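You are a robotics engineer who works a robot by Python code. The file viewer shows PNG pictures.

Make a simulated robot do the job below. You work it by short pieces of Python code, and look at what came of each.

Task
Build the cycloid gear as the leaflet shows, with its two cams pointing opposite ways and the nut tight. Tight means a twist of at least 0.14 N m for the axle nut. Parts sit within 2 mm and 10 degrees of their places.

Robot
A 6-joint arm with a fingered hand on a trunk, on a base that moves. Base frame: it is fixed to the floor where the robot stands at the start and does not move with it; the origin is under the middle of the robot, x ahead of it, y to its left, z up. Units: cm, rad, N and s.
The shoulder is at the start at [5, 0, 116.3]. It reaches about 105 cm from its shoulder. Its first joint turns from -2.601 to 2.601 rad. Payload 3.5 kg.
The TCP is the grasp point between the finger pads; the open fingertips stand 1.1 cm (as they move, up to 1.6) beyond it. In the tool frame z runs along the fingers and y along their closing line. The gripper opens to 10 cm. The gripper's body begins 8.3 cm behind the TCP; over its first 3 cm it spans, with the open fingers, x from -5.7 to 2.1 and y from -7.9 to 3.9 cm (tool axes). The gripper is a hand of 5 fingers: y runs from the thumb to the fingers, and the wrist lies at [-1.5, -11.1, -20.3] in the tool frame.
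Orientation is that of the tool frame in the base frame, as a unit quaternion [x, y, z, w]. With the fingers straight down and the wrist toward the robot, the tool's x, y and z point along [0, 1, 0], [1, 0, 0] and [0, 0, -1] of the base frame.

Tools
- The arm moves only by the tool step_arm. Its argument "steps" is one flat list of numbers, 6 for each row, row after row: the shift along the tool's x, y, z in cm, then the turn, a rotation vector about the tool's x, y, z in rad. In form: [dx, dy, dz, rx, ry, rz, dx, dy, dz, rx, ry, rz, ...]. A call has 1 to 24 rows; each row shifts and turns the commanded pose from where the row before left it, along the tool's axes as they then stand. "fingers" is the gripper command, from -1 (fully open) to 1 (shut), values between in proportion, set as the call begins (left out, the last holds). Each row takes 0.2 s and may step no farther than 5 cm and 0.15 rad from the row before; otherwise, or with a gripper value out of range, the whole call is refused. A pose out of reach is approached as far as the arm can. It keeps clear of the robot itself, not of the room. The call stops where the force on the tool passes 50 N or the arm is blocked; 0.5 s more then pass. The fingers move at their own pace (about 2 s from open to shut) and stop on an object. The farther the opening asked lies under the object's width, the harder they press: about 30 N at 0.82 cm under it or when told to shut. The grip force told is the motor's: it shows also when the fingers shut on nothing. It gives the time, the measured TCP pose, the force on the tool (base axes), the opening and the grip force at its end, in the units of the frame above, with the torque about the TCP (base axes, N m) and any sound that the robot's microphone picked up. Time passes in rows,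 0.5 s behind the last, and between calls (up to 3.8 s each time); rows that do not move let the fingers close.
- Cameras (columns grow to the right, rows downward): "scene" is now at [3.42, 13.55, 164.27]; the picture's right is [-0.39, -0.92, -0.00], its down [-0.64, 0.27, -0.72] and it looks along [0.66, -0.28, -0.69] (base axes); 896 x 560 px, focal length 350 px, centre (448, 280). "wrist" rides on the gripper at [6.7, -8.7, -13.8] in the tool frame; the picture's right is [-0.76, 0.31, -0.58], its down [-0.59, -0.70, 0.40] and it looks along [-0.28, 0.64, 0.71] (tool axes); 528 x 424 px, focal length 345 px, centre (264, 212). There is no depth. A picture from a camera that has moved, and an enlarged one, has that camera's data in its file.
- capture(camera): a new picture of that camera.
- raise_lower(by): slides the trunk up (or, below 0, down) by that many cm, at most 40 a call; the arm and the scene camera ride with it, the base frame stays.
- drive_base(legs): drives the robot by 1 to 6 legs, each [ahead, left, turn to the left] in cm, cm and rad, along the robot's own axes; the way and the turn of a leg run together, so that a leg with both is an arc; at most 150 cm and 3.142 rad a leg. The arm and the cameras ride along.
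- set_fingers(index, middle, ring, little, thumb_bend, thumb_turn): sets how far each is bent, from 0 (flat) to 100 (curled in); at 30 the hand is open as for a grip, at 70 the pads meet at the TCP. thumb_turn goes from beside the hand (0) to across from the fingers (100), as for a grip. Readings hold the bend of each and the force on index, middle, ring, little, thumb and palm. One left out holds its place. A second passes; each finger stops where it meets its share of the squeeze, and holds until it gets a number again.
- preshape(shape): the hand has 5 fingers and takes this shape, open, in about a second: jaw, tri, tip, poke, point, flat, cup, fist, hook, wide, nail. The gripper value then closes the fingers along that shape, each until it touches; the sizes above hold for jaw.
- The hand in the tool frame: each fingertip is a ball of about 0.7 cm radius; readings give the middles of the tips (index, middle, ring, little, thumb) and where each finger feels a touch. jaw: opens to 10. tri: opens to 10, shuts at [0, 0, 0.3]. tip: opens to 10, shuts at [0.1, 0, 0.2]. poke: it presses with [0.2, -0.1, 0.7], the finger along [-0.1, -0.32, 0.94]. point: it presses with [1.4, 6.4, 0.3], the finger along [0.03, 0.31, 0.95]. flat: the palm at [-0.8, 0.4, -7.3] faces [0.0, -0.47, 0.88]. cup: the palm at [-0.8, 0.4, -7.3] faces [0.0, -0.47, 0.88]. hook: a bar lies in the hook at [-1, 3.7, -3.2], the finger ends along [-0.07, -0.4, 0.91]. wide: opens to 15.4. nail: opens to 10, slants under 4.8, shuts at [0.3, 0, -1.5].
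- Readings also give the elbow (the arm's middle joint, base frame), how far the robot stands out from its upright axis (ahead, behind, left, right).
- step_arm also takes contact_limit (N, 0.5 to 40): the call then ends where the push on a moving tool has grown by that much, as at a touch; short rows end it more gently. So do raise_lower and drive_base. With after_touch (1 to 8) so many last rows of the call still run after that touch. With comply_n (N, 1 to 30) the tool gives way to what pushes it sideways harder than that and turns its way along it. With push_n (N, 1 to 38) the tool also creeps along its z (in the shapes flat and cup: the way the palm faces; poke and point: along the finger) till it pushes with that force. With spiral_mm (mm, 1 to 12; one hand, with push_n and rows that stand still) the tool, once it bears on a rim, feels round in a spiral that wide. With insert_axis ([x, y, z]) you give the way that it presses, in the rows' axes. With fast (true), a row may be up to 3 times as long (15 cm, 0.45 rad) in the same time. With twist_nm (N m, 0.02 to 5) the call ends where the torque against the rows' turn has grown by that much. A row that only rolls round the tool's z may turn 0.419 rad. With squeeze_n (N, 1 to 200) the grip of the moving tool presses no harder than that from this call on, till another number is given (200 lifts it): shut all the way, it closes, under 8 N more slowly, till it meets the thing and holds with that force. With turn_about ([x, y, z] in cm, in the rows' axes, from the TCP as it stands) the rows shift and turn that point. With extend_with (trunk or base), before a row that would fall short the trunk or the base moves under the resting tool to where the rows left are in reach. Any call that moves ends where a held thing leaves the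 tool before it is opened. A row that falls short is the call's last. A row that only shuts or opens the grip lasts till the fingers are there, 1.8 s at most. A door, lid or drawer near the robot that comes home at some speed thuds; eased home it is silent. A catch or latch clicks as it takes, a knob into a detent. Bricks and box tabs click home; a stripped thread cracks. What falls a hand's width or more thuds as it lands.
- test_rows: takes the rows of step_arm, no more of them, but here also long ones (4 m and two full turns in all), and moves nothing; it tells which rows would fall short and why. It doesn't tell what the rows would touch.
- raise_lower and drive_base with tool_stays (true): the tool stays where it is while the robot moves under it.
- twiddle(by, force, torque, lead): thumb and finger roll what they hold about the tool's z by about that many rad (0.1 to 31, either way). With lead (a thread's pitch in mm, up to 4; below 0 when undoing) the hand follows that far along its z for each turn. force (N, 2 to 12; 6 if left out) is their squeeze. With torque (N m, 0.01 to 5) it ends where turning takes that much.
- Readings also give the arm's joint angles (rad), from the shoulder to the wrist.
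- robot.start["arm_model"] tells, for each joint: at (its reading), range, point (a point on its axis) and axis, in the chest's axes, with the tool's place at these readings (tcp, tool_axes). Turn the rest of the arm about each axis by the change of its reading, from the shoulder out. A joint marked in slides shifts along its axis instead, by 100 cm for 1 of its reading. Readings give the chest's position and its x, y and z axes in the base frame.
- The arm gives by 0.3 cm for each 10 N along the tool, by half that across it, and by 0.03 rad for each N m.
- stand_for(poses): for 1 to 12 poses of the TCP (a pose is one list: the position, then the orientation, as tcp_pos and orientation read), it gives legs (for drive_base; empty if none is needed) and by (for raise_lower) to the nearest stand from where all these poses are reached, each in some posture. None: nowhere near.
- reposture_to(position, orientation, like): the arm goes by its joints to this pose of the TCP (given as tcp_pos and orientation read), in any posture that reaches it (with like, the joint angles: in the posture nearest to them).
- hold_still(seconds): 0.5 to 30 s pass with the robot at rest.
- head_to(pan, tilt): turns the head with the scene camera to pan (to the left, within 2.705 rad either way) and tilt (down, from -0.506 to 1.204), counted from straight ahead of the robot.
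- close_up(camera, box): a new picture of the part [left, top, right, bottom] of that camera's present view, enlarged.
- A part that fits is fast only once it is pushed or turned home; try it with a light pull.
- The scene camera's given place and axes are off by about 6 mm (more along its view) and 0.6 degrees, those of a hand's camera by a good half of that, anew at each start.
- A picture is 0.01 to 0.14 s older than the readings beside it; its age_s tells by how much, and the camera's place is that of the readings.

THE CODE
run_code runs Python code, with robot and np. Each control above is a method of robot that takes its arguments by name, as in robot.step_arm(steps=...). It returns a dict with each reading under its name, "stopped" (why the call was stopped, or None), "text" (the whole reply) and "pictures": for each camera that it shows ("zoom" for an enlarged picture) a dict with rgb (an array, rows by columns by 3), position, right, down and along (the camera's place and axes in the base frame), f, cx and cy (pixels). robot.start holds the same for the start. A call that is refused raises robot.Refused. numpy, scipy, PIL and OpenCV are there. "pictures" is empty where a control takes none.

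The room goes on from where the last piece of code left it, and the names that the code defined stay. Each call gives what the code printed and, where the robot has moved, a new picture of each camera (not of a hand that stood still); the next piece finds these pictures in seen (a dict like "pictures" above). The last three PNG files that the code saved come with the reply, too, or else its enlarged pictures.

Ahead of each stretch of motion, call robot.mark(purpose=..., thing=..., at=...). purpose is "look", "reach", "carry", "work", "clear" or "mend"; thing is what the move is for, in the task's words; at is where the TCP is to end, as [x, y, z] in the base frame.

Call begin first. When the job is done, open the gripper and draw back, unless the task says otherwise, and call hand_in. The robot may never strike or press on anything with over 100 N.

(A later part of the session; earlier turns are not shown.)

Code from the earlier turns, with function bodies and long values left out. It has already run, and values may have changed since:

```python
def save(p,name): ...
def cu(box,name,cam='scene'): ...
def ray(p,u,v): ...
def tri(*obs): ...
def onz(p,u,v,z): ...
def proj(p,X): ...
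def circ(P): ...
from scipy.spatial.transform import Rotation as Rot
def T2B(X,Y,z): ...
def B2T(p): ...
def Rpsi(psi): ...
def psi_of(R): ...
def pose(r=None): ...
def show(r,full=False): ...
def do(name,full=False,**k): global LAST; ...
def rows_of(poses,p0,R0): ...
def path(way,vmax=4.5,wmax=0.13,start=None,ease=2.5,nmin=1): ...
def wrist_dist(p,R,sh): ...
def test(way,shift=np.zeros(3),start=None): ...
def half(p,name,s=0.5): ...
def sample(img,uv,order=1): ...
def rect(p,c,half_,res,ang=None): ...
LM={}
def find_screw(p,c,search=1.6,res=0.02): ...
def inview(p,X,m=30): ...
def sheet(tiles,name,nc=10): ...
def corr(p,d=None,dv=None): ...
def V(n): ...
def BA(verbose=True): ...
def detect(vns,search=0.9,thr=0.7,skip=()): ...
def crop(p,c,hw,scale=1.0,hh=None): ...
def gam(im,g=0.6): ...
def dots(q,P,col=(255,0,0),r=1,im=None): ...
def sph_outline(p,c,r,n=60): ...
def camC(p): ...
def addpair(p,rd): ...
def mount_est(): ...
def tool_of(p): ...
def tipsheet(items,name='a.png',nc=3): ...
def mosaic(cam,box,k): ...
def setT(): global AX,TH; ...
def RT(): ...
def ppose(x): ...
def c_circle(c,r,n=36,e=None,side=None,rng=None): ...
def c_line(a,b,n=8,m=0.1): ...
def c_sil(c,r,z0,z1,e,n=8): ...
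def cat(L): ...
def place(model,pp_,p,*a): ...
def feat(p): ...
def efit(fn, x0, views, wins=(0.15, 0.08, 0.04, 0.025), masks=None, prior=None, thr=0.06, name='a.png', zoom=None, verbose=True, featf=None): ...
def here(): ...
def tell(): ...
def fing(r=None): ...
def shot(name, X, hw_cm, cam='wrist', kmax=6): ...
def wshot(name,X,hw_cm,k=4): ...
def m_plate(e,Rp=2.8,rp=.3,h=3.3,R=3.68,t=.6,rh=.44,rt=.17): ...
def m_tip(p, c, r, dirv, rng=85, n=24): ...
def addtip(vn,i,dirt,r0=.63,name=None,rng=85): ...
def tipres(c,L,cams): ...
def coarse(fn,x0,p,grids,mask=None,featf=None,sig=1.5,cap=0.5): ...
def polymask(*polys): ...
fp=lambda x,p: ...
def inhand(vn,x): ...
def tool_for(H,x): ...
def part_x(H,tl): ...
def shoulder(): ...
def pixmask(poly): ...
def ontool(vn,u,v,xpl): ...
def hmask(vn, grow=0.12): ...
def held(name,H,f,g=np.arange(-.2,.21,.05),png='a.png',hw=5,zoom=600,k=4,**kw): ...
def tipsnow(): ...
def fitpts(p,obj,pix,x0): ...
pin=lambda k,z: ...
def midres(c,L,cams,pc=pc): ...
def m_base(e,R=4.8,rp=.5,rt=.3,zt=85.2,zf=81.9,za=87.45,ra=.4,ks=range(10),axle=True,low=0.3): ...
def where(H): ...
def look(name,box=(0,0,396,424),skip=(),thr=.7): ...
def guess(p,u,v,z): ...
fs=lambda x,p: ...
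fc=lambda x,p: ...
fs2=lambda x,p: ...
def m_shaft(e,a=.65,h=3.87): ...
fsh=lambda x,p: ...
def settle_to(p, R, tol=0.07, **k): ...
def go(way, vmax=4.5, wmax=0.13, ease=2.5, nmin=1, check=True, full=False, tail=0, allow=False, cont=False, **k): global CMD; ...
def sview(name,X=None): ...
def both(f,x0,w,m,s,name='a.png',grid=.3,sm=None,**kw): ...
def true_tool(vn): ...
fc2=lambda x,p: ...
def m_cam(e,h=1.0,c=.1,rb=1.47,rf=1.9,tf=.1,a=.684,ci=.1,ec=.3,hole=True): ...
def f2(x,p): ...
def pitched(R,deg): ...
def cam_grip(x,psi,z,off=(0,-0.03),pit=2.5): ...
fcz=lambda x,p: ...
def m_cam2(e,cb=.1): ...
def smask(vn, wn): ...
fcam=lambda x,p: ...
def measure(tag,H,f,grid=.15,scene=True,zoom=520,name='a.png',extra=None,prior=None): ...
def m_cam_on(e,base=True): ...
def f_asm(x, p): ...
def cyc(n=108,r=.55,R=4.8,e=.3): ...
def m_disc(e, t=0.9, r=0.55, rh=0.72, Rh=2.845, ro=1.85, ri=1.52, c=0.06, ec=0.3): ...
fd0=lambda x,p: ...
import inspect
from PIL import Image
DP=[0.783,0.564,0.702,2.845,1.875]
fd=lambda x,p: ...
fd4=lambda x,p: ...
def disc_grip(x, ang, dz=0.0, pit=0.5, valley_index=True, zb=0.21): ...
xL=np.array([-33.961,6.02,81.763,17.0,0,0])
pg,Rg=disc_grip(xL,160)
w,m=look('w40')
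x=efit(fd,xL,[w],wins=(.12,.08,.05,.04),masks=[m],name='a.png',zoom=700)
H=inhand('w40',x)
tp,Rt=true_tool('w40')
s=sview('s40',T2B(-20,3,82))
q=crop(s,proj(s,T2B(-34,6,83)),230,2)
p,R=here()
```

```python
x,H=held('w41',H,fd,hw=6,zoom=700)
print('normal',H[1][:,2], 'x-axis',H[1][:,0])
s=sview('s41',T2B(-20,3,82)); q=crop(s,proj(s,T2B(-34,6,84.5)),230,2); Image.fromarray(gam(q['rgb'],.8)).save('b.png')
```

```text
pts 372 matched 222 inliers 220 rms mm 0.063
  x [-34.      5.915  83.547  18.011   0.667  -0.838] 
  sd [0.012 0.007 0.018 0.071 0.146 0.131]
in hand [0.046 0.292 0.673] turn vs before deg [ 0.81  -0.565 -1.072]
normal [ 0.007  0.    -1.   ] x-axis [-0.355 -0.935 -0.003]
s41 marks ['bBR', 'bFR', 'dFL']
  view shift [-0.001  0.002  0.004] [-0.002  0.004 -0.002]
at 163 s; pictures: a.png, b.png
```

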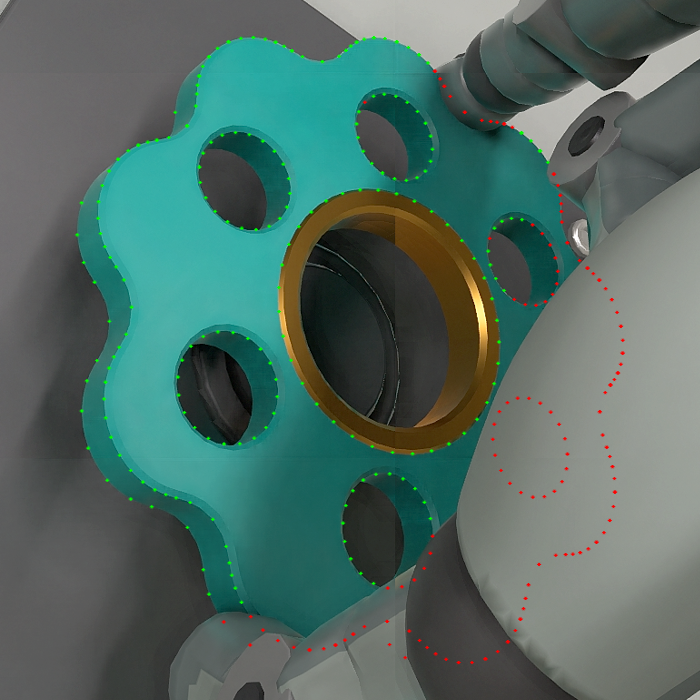

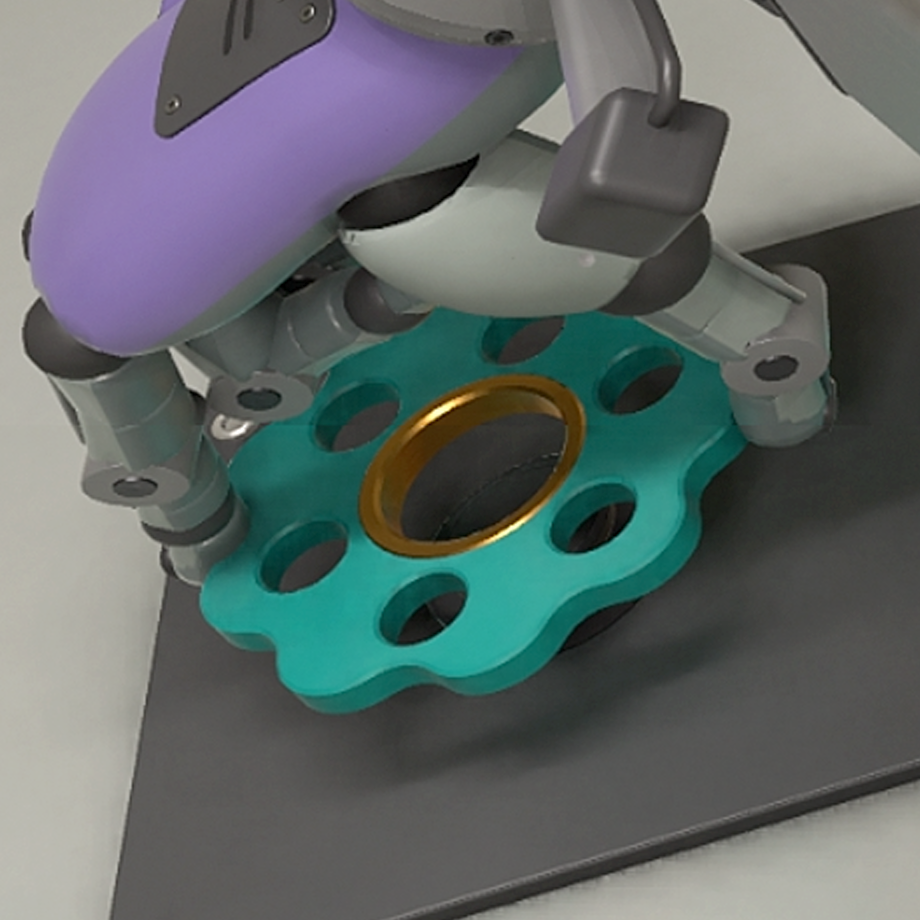

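```python
XD=[0.285,-0.03]
def dt(X,Y,z,yaw): return tool_for(H,[X,Y,z,yaw,0,0])
way=[dt(-31,5.5,86.0,16),dt(-14,2.5,89.3,7),dt(-1.2,0.2,88.9,-.3),dt(XD[0],XD[1],88.2,-.7),dt(XD[0],XD[1],87.1,-.7)]
rows,ps_=path(way,3.,.1,here(),3,1)
for p,R in ps_: print(np.round(part_x(H,(p,R)),2))
r=go(way,vmax=3.,wmax=.1,ease=3); fing()
```

```text
[-33.32   5.83  84.22  17.54   0.46  -0.59]
[-31.9    5.63  85.49  16.57   0.09  -0.11]
[-29.3    5.24  86.62  14.99  -0.01   0.  ]
[-26.58   4.78  87.46  13.5   -0.01   0.  ]
[-23.83   4.29  88.15  12.07  -0.01   0.  ]
[-21.05   3.79  88.69  10.66  -0.01   0.  ]
[-18.24   3.27  89.07   9.24  -0.     0.  ]
[-15.41   2.75  89.27   7.76  -0.     0.  ]
[-12.58   2.24  89.3    6.18   0.    -0.  ]
[-9.75  1.72 89.27  4.4   0.   -0.  ]
[-6.91  1.2  89.2   2.6   0.   -0.  ]
[-4.08  0.69 89.09  0.96  0.   -0.  ]
[-1.25  0.21 88.9  -0.28  0.   -0.  ]
[ 0.28 -0.03 88.06 -0.7   0.    0.  ]
[ 0.28 -0.03 87.1  -0.7   0.    0.  ]
t 167.2 stop: None tcp [ 69.92 -16.48  87.82] T [ 0.634 -0.283 87.82 ] psi 158.18 z-axis [-0.008  0.003 -1.   ] F [0.6, -0.6, -0.4] M [-0.03, 0.03, 0.03] open 8.3 grip 14.4
bend [38.0, 100.0, 100.0, 100.0, 38.0, 99.0] ff [13.6, 0.1, 0.0, 0.1, 12.9, 0.0] tips [[0.07, 4.67, 0.2], [-0.82, -1.51, -4.99], [-2.31, -2.09, -5.49], [-3.24, -1.61, -6.25], [-0.02, -4.75, 0.31]]
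   touch : [[0.12, 4.21, -0.05], None, None, None, [-0.07, -4.18, 0.3]]
   joints allow a turn about the tool's z of : [3.316, -1.571]
at 167 s; pictures: scene, wrist
```

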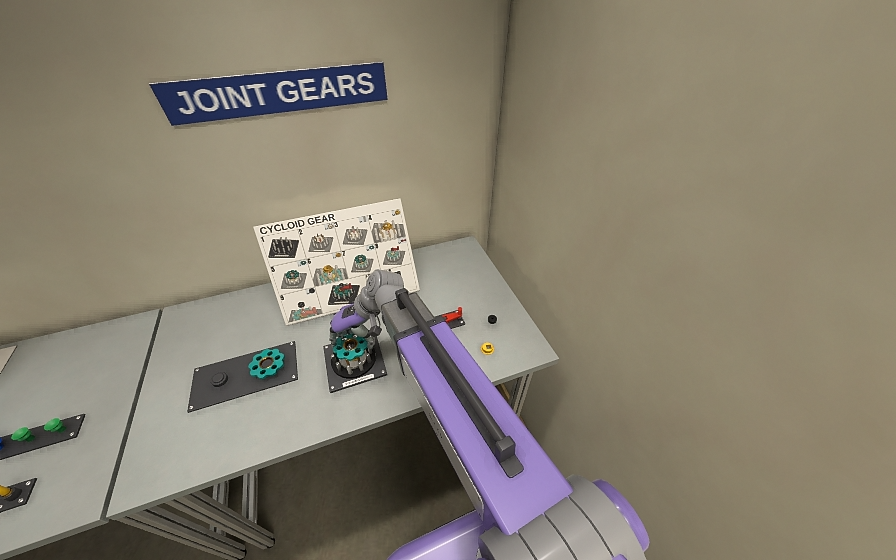

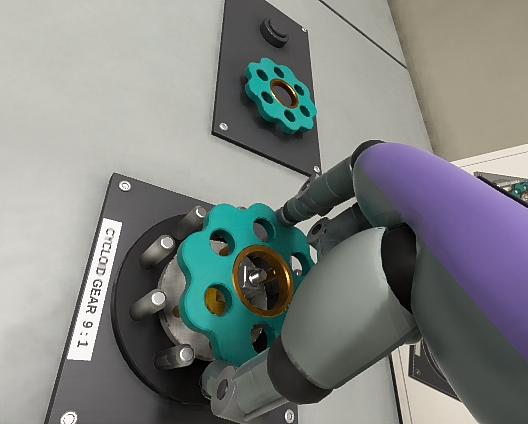

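```python
x,H=measure('42',H,fd,zoom=700)
print(np.round(x,3)); tp,Rt=true_tool('w42'); print('tool',B2T(tp),psi_of(Rt))
```

```text
s42 marks ['bBL', 'bFR', 'bFL', 'dBR', 'dFR', 'cFR']
  view shift [-0.001  0.003  0.005] [-0.003  0.001 -0.003]
w42 marks ['bFL', 'dBR', 'dFR']
  view shift [ 0.025  0.01  -0.069] [-0.007  0.04   0.015]
expected [ 0.325 -0.169 86.999 -0.935 -0.214 -0.13 ]
  pts 372 matched 217 inliers 200 rms mm 0.099
  pts 372 matched 245 inliers 235 rms mm 0.143
  x [ 0.401 -0.175 87.075 -0.579  0.182 -0.825] 
  sd [0.006 0.007 0.012 0.075 0.123 0.13 ]
in hand [0.024 0.219 0.597] turned [ 0.503 -0.623 -0.351]
[ 0.401 -0.175 87.075 -0.579  0.182 -0.825]
tool [ 0.613 -0.227 87.673] 158.29275714836965
at 167 s; pictures: a.png
```

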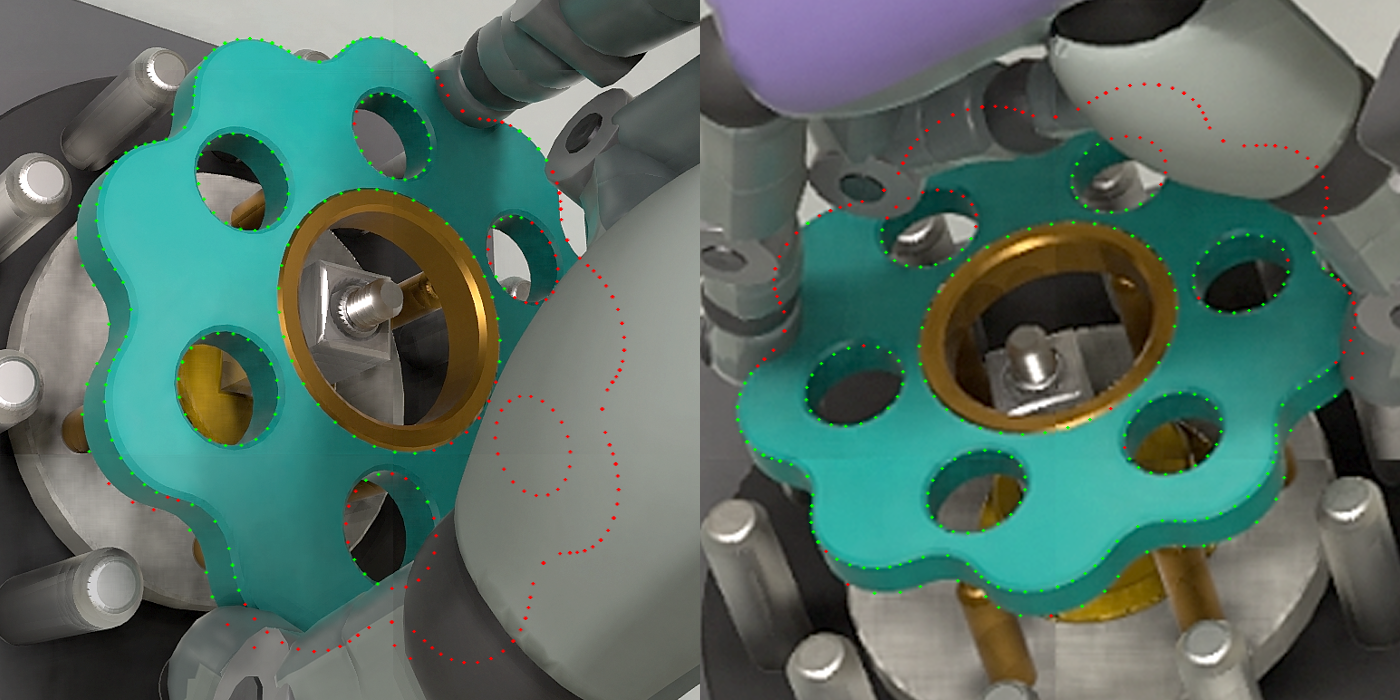

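```python
w,s=V('w42'),V('s42'); m=hmask('w42')
fdf=lambda x,p:place(m_disc,ppose(x[:6]),p,*x[6:])
xx=efit(fdf,np.r_[x,DP],[w,s],wins=(.08,.06,.04,.03),masks=[m,m],zoom=800,name='a.png')
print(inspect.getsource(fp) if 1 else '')
w37,s37=V('w37'),V('s37')
```

```text
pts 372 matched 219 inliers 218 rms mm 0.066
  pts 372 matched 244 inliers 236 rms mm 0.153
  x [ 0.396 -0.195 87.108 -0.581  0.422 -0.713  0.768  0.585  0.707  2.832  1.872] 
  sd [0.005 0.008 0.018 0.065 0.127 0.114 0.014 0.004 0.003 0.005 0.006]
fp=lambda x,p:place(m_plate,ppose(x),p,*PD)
at 167 s; pictures: a.png
```

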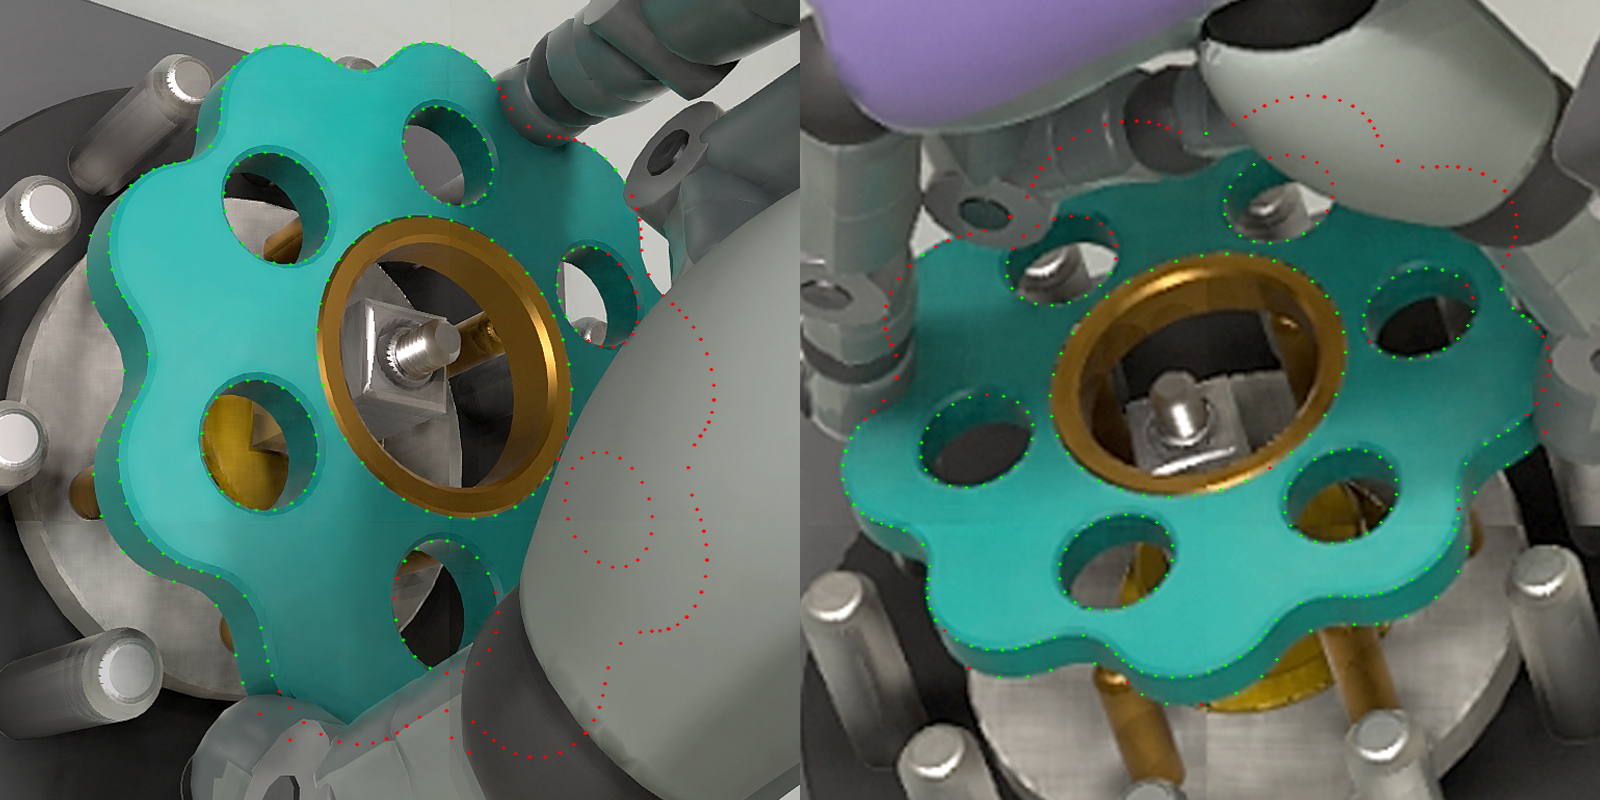

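```python
xp=efit(fp,[0,0,82.0,-2.6,0,0],[V('w37'),V('s37')],wins=(.08,.06,.04,.03),masks=[hmask('w37')]*2,zoom=600,name='b.png',prior=lambda x:np.r_[(x[2]-82.0)/.01,x[4]/.05,x[5]/.05])
x=np.array([0.39,-0.185,87.09,-0.58,0.3,-0.72]); H=inhand('w42',x); print(H[0])
CMD=true_tool('w42')
r=go([dt(XD[0],XD[1],86.6,-.9),dt(XD[0],XD[1],85.72,-.9)],vmax=.4,cont=True,contact_limit=2.5); fing()
```

```text
pts 226 matched 162 inliers 156 rms mm 0.115
  pts 226 matched 184 inliers 167 rms mm 0.175
  x [ 0.034 -0.05  82.008 -2.606  0.022 -0.03 ] 
  sd [0.005 0.009 0.015 0.088 0.088 0.107]
[0.038 0.225 0.582]
t 169.0 stop: None tcp [ 70.09 -16.31  86.36] T [ 0.429 -0.16  86.36 ] psi 158.18 z-axis [-0.008  0.02  -1.   ] F [-0.1, 0.3, 0.3] M [0.01, 0.01, 0.0] open 8.3 grip 13.4
bend [38.0, 100.0, 100.0, 100.0, 38.0, 99.0] ff [13.3, 0.0, 0.0, 0.0, 12.7, 0.0] tips [[0.0, 4.74, 0.26], [-0.82, -1.51, -4.99], [-2.39, -1.88, -5.51], [-3.22, -1.68, -6.36], [-0.02, -4.75, 0.31]]
   touch : [[0.02, 4.29, -0.02], None, None, None, [-0.14, -4.19, 0.37]]
   joints allow a turn about the tool's z of : [3.316, -1.745]
at 169 s; pictures: scene, wrist, b.png
```

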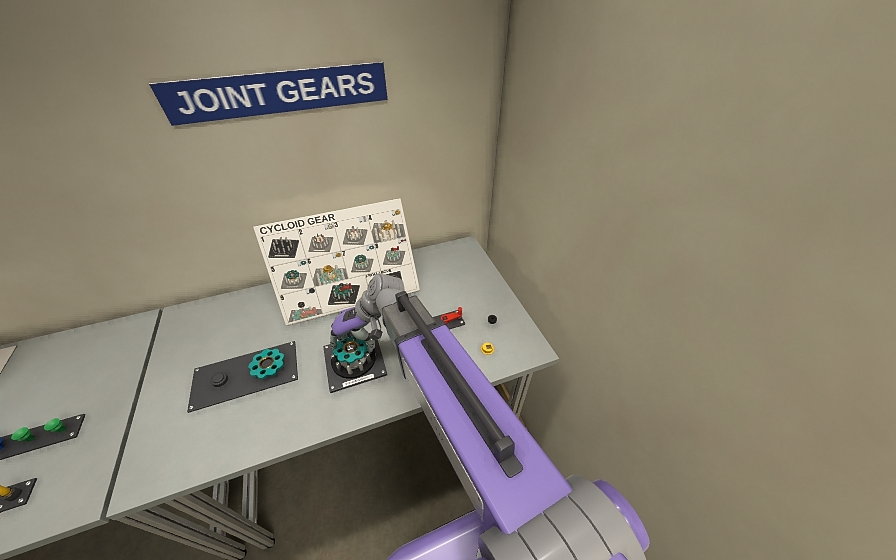

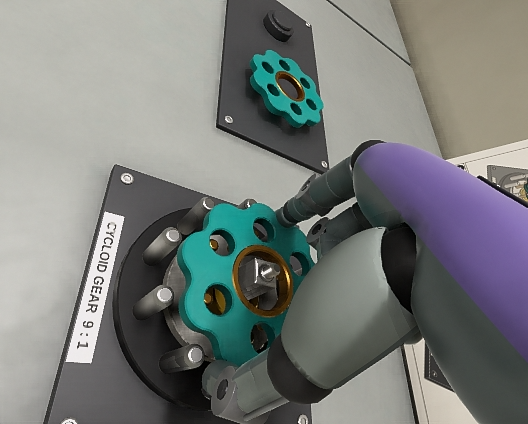

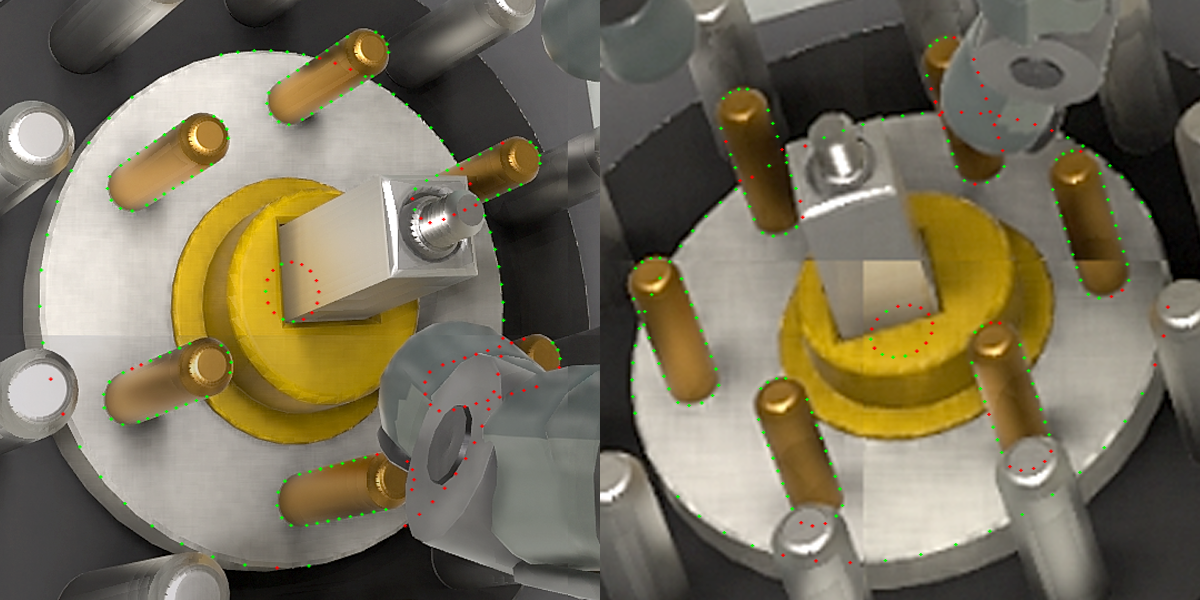

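```python
x,H2=measure('43',H,fd,zoom=800)
print(np.round(x,3)); tp,Rt=true_tool('w43'); print('tool',B2T(tp),psi_of(Rt))
```

```text
s43 marks ['bBL', 'bFR', 'bFL', 'dBR', 'dFR', 'cFR']
  view shift [-0.003  0.003  0.005] [-0.003 -0.002 -0.003]
w43 marks ['bFL', 'dBR', 'dFR']
  view shift [-0.02  -0.006  0.047] [ 0.01  -0.031 -0.018]
expected [ 0.295 -0.033 85.717 -0.678 -0.018  0.069]
  pts 372 matched 219 inliers 214 rms mm 0.090
  pts 372 matched 246 inliers 237 rms mm 0.181
  x [ 0.224  0.054 85.575 -0.574  0.234  0.286] 
  sd [0.006 0.007 0.011 0.073 0.135 0.131]
in hand [-0.019  0.322  0.724] turned [-0.293 -0.153 -0.11 ]
[ 0.224  0.054 85.575 -0.574  0.234  0.286]
tool [ 0.526 -0.072 86.297] 158.19362974152955
at 169 s; pictures: a.png
```

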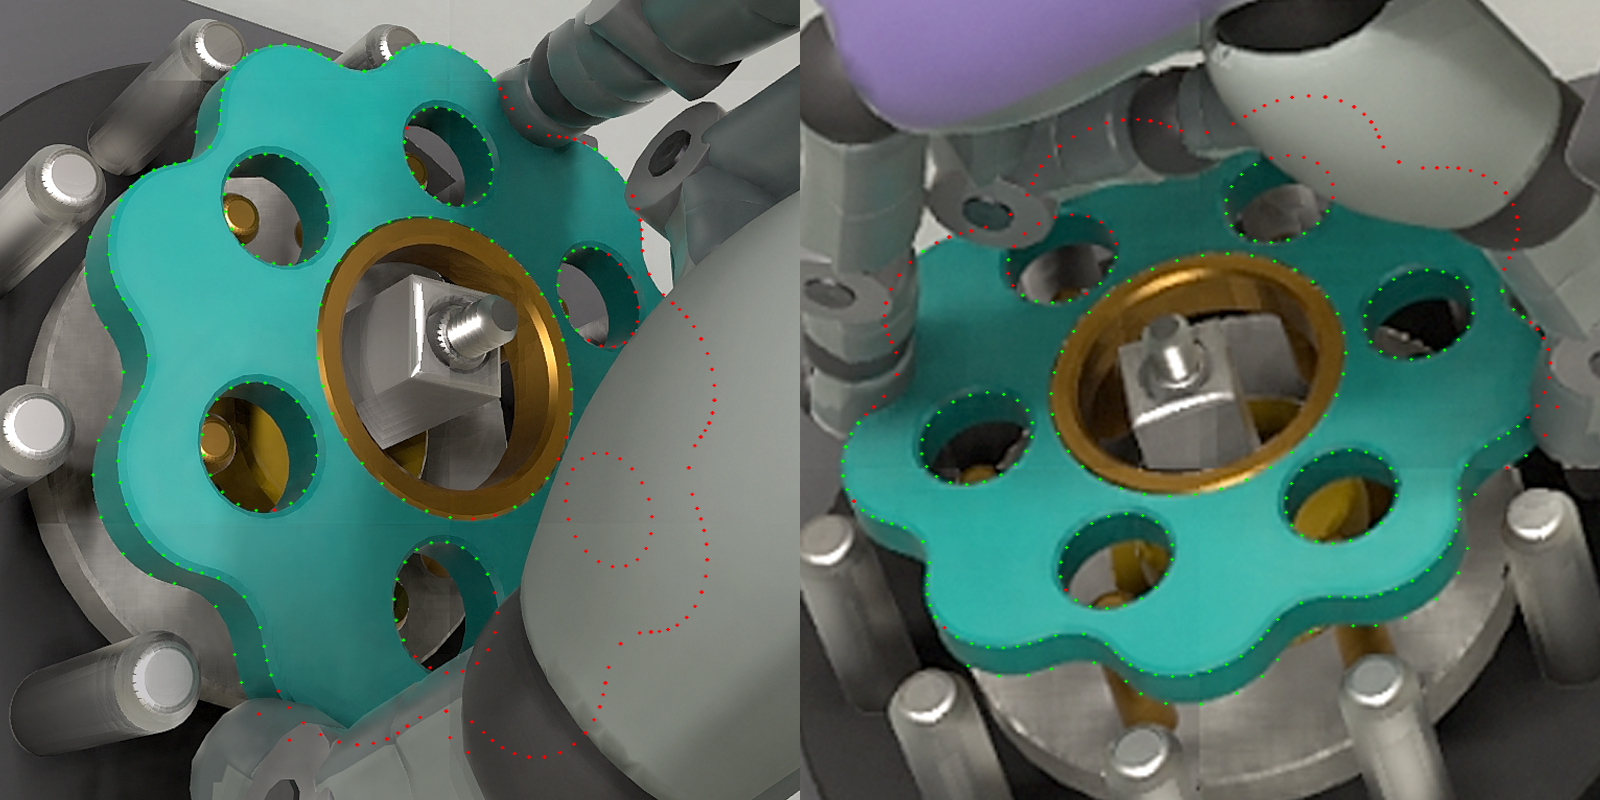

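```python
print({k:np.round(B2T(v),3) for k,v in LM.items()})
```

```text
{'bBL': array([-6.598,  6.597, 81.033]), 'bBR': array([ 6.594,  6.596, 81.03 ]), 'bFR': array([ 6.6  , -6.596, 81.031]), 'bFL': array([-6.595, -6.597, 81.031]), 'dBL': array([-40.085,  11.618,  80.622]), 'dBR': array([-15.891,  11.606,  80.623]), 'dFR': array([-15.891,   0.408,  80.623]), 'dFL': array([-40.088,   0.427,  80.621]), 'cBL': array([19.376,  6.091, 80.635]), 'cFL': array([19.375,  1.884, 80.636]), 'cFR': array([32.57 ,  1.884, 80.635]), 'p0': array([-29.568,  25.402,  80.703]), 'p2': array([-33.309,  28.615,  80.702]), 'p4': array([-34.224,  23.769,  80.703])}
at 169 s; pictures: none, as the robot has not moved
```

```python
def m_ref(e,ks=(5,6,7,8,9),zt=85.2,rt=.3,rp=.5,R=4.8):
    L=[]
    for k in ks:
        c=R*np.array([np.cos(k*np.pi/5),np.sin(k*np.pi/5)]); L+=[c_circle([*c,zt],rt,20),c_sil(c,rp,82.5,zt-.5,e,8)]
    return cat(L)
def hidden_by_disc(p,P,x,r=4.62,t=.85):
    o,Ro=ppose(x); e=Ro.T@(p['position']-o); Q=(P-o)@Ro; hid=np.zeros(len(P),bool)
    for z in(0,t):
        s=(z-e[2])/(Q[:,2]-e[2]); q=e+(Q-e)*s[:,None]; a=np.arctan2(q[:,1],q[:,0]); rr=4.24-.3*np.cos(9*a)+.12
        hid|=(s<1)&(np.linalg.norm(q[:,:2],axis=1)<rr)
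    return hid
O=T2B(0,0,85)
def warp(PT,d):
    R=Rot.from_rotvec(np.radians(d[3:])).as_matrix(); return O+(PT[0]-O)@R.T+d[:3],PT[1]@R.T
vs=[V('w42'),V('w43'),V('s42'),V('s43')]
for i,v in enumerate(vs): v['i']=i
x0s=[np.array([0.39,-0.185,87.09,-0.58,0.3,-0.72]),np.array([.26,.01,85.65,-.6,.1,.1])]
ND=372
def fj(x,p):
    i=p['i']; xd=x[6*(i%2):][:6]; d=x[12+6*i:][:6] if i<2 else np.r_[x[24:27],0,0,0]
    return warp(cat([place(m_disc,ppose(xd),p,*x[27:32]),place(m_ref,(T2B(0,0,0),RT()),p,(5,6,7,8,9),x[32],x[33])]),d)
def rel(x,i):
    o,Ro=ppose(x[6*i:][:6]); d=x[12+6*i:][:6]; R=Rot.from_rotvec(np.radians(d[3:])).as_matrix(); o=O+R@(o-O)+d[:3]; C=camC(vs[i]); return C.T@(o-vs[i]['position']),C.T@R@Ro
def pj(x):
    a,b=rel(x,0),rel(x,1)
    return np.r_[(a[0]-b[0])/.005,np.degrees(Rot.from_matrix(a[1]@b[1].T).as_rotvec())/.05,x[12:24]/np.tile([.03]*3+[.05]*3,2),x[24:27]/.015,(x[32]-85.2)/.02]
def mk(i):
    m=hmask('w4%d'%(2+i%2))
    def f(p,P,uv):
        ok=m(p,P,uv); ok[ND:]&=~hidden_by_disc(p,P[ND:],x0s[i%2]); return ok
    return f
xj=efit(fj,np.r_[x0s[0],x0s[1],np.zeros(15),DP,85.2,.3],vs,wins=(.08,.06,.05,.04,.04),masks=[mk(i) for i in range(4)],prior=pj,zoom=700,name='a.png')
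```

```text
pts 552 matched 354 inliers 332 rms mm 0.057
  pts 552 matched 363 inliers 345 rms mm 0.062
  pts 552 matched 406 inliers 383 rms mm 0.108
  pts 552 matched 412 inliers 392 rms mm 0.116
  x [ 0.399 -0.136 87.032 -0.502  0.22  -0.559  0.205  0.077 85.554 -0.533 -0.039  0.162  0.045  0.05  -0.054 -0.033 -0.23  -0.006 -0.041 -0.027  0.048  0.034
 -0.183 -0.069  0.013 -0.005 -0.007  0.773  0.561  0.711  2.849  1.883 85.185  0.33 ] 
  sd [0.005 0.015 0.058 0.069 0.138 0.118 0.005 0.011 0.057 0.075 0.138 0.124 0.008 0.005 0.055 0.095 0.142 0.058 0.007 0.005 0.054 0.104 0.141 0.064 0.032 0.005
 0.038 0.008 0.004 0.002 0.003 0.003 0.054 0.002]
at 169 s; pictures: none, as the robot has not moved
```

```python
tl=[]
for i in (1,3):
    p=vs[i]; P,_=fj(xj,p); uv=proj(p,P); lo=uv.min(0); hi=uv.max(0); hw=(hi-lo).max()*.53
    q=crop(p,(lo+hi)/2,hw,450/hw+1e-6); q['rgb']=gam(q['rgb'],.75); ok=mk(i)(p,P,uv); dots(q,P[ok],(255,0,255),1.1); tl.append(q['rgb'][:900,:900])
Image.fromarray(np.hstack(tl)).save('c.png')
```

```text
at 169 s; pictures: c.png
```

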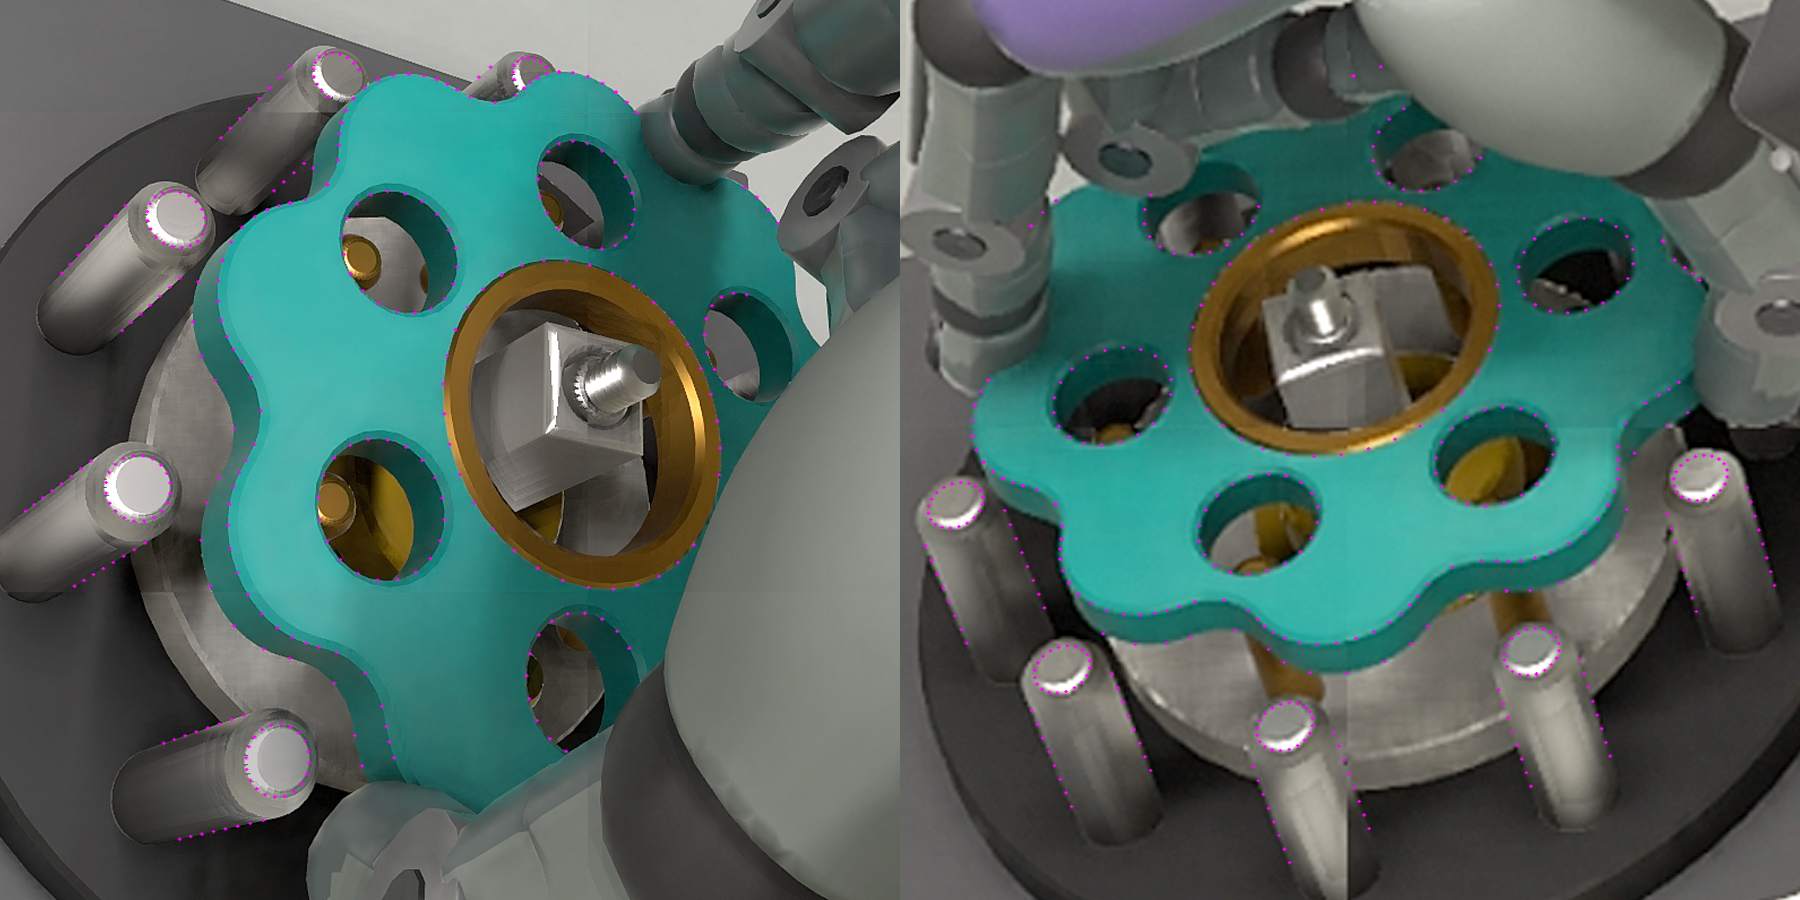

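```python
x=np.array([0.21,0.07,85.56,-0.54,0,0.18]); H=inhand('w43',x); print(H[0])
CMD=true_tool('w43'); XD=[0.295,-0.02]
r=go([dt(XD[0],XD[1],85.48,-1.0),dt(XD[0],XD[1],85.2,-1.0),dt(XD[0],XD[1],84.3,-.7)],vmax=.15,cont=True,contact_limit=2.5,allow=True); fing()
```

```text
[-0.029  0.341  0.739]
t 171.4 stop: None tcp [ 69.92 -16.48  85.13] T [ 0.635 -0.282 85.13 ] psi 157.71 z-axis [-0.009  0.018 -1.   ] F [-0.3, 0.8, 0.4] M [0.03, 0.04, 0.01] open 8.3 grip 13.7
bend [37.0, 100.0, 100.0, 100.0, 38.0, 99.0] ff [13.4, 0.0, 0.1, 0.0, 12.7, 0.0] tips [[-0.02, 4.85, 0.24], [-0.82, -1.51, -4.99], [-2.34, -1.87, -5.57], [-3.22, -1.68, -6.36], [-0.02, -4.75, 0.31]]
   touch : [[0.04, 4.36, -0.15], None, None, None, [-0.2, -4.26, 0.31]]
   joints allow a turn about the tool's z of : [3.491, -1.745]
at 171 s; pictures: scene, wrist
```

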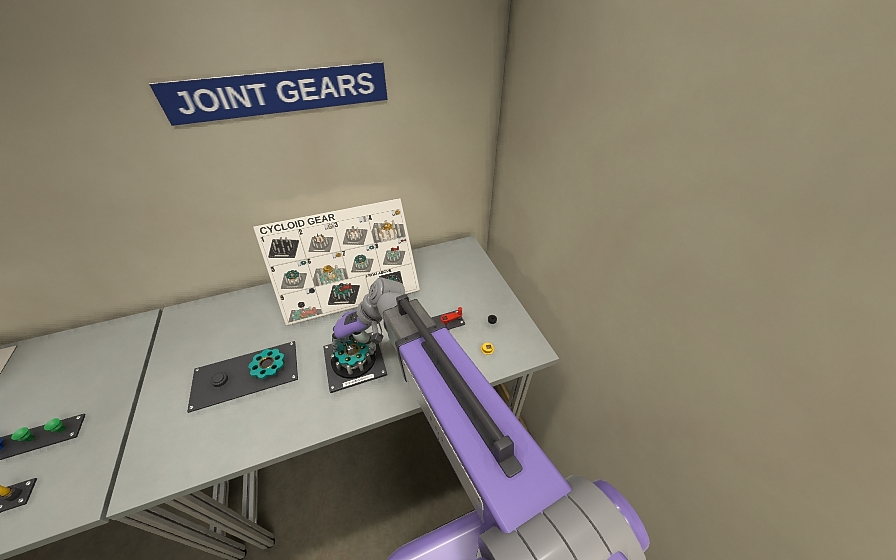

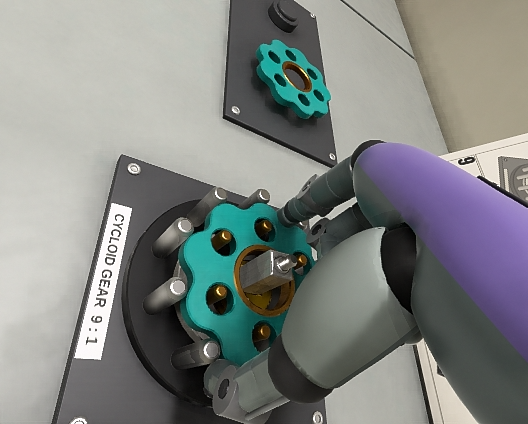

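```python
x,H2=measure('44',H,fd,zoom=800)
print(np.round(x,3)); tp,Rt=true_tool('w44'); print('tool',B2T(tp),psi_of(Rt))
```

```text
s44 marks ['bBL', 'bFR', 'bFL', 'dBR', 'dFR', 'cFR']
  view shift [-0.002  0.004  0.003] [-0.005 -0.001 -0.001]
w44 marks ['bFL', 'dBR', 'dFR']
  view shift [-0.058  0.105 -0.028] [-0.016 -0.01  -0.012]
expected [ 0.224 -0.02  84.311 -1.038 -0.018  0.163]
  pts 372 matched 209 inliers 197 rms mm 0.090
  pts 372 matched 239 inliers 227 rms mm 0.152
  x [ 0.28  -0.02  84.454 -1.187  0.343 -0.227] 
  sd [0.006 0.008 0.012 0.085 0.128 0.128]
in hand [-0.048  0.29   0.594] turned [ 0.22  -0.483  0.151]
[ 0.28  -0.02  84.454 -1.187  0.343 -0.227]
tool [ 0.539 -0.165 85.048] 157.69561522687889
at 171 s; pictures: a.png
```

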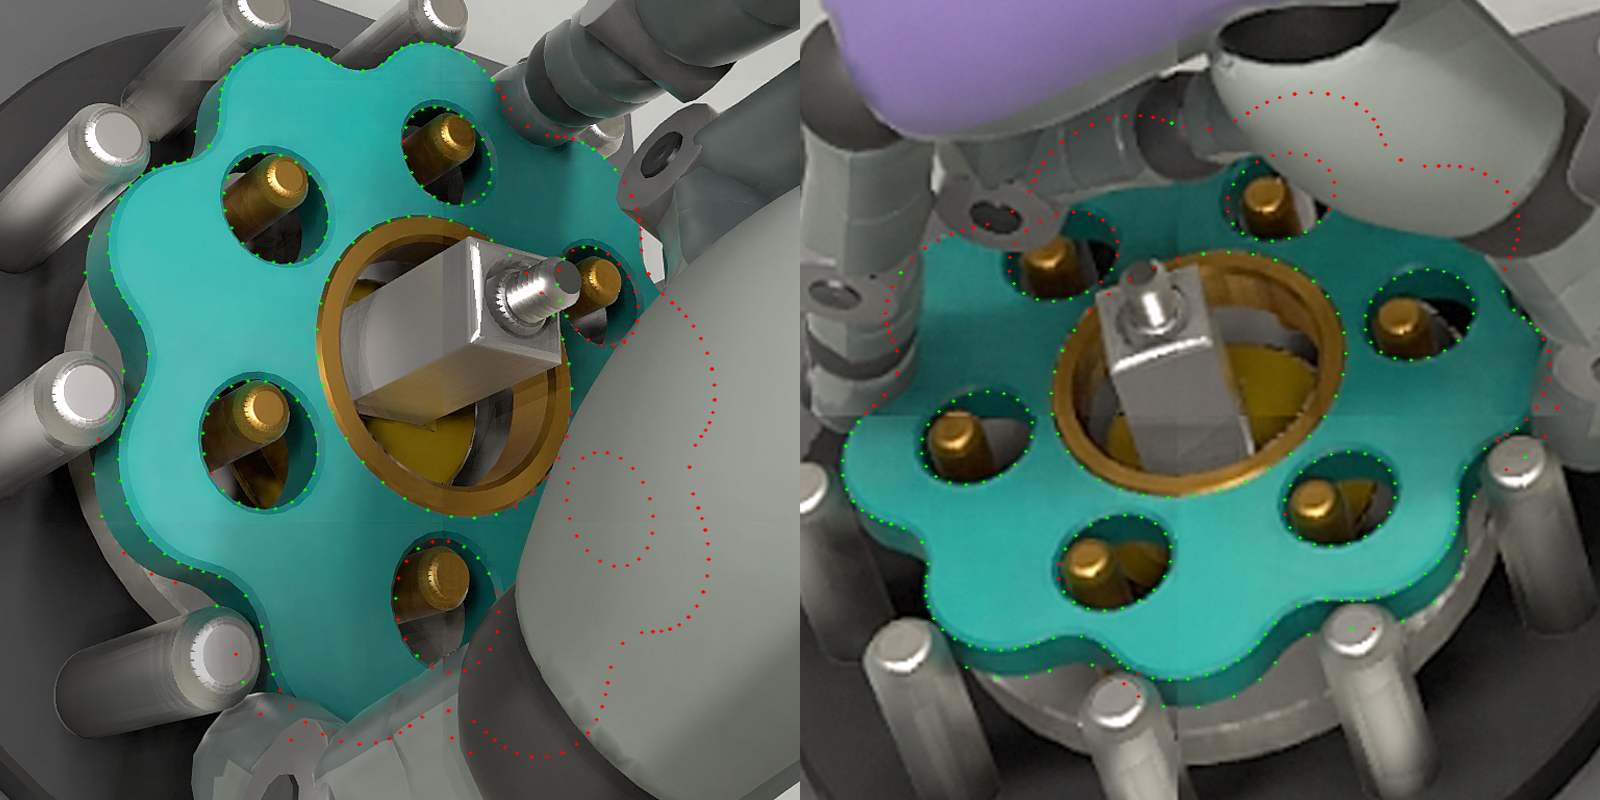

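```python
p,R=true_tool('w44'); CMD=(p,R)
R2=Rot.from_rotvec([0,0,np.radians(.6)]).as_matrix()@R
dxy=RT()@np.array([-0.01,-0.03,0])
r=go([(p+dxy+[0,0,-.45],R2),(p+dxy+[0,0,-1.8],R2)],vmax=.17,cont=True,contact_limit=3.5,allow=True); fing()
```

```text
t 174.5 stop: stopped in row 13: the force on the tool changed by as much as was asked; the commanded pose now lies on the row's line, as far along as the tool got tcp [ 69.96 -16.44  83.67] T [ 0.592 -0.256 83.67 ] psi 158.18 z-axis [-0.011  0.016 -1.   ] F [-0.1, 0.0, 0.7] M [-0.05, 0.01, 0.0] open 8.29 grip 14.0
bend [37.0, 100.0, 100.0, 100.0, 38.0, 99.0] ff [13.2, 0.2, 0.0, 0.0, 12.6, 0.0] tips [[-0.02, 4.85, 0.24], [-0.82, -1.51, -4.99], [-2.34, -1.87, -5.57], [-3.22, -1.68, -6.36], [-0.02, -4.75, 0.31]]
   touch : [[0.06, 4.36, -0.07], None, None, None, [-0.12, -4.2, 0.28]]
   joints allow a turn about the tool's z of : [3.665, -1.745]
   stopped in row 13 : the force on the tool changed by as much as was asked; the commanded pose now lies on the row's line, as far along as the tool got
at 174 s; pictures: scene, wrist
```

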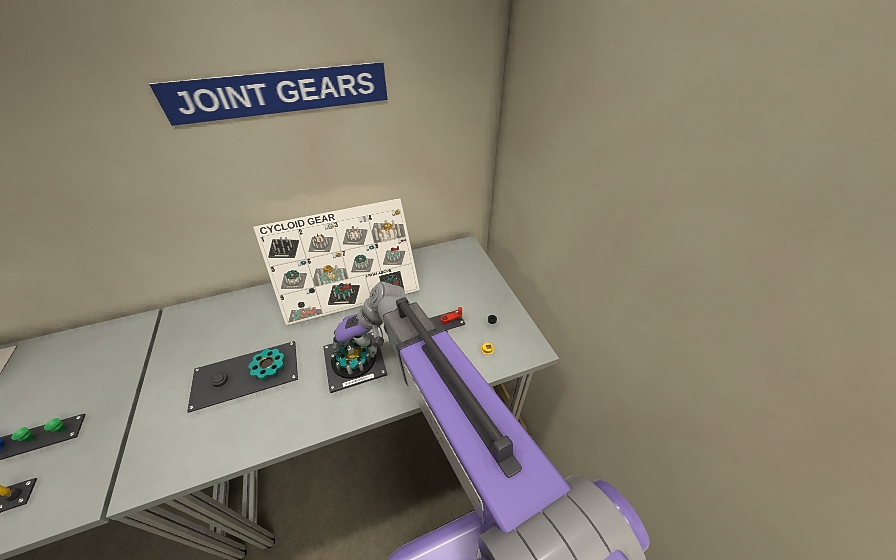

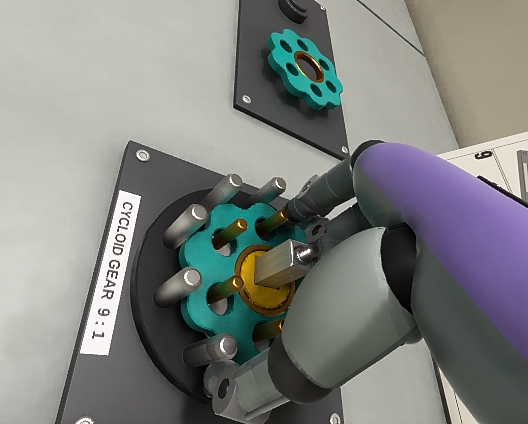

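```python
x,H2=measure('45',H2,fd,zoom=800)
print(np.round(x,3)); tp,Rt=true_tool('w45'); print('tool',B2T(tp),psi_of(Rt))
```

```text
s45 marks ['bBL', 'bFR', 'bFL', 'dBR', 'dFR', 'cFR']
  view shift [-0.003  0.003  0.003] [-0.005 -0.002 -0.001]
w45 marks ['bFL', 'dBR', 'dFR']
  view shift [0.009 0.05  0.043] [-0.033 -0.005  0.001]
expected [ 0.304 -0.04  83.022 -0.635  0.288 -0.35 ]
  pts 372 matched 190 inliers 180 rms mm 0.086
  pts 372 matched 225 inliers 185 rms mm 0.184
  x [ 0.243  0.018 82.934 -0.595  0.051  0.142] 
  sd [0.007 0.008 0.013 0.084 0.145 0.132]
in hand [-0.081  0.368  0.683] turned [-0.368  0.402 -0.046]
[ 0.243  0.018 82.934 -0.595  0.051  0.142]
tool [ 0.562 -0.182 83.616] 158.24712785535203
at 174 s; pictures: a.png
```

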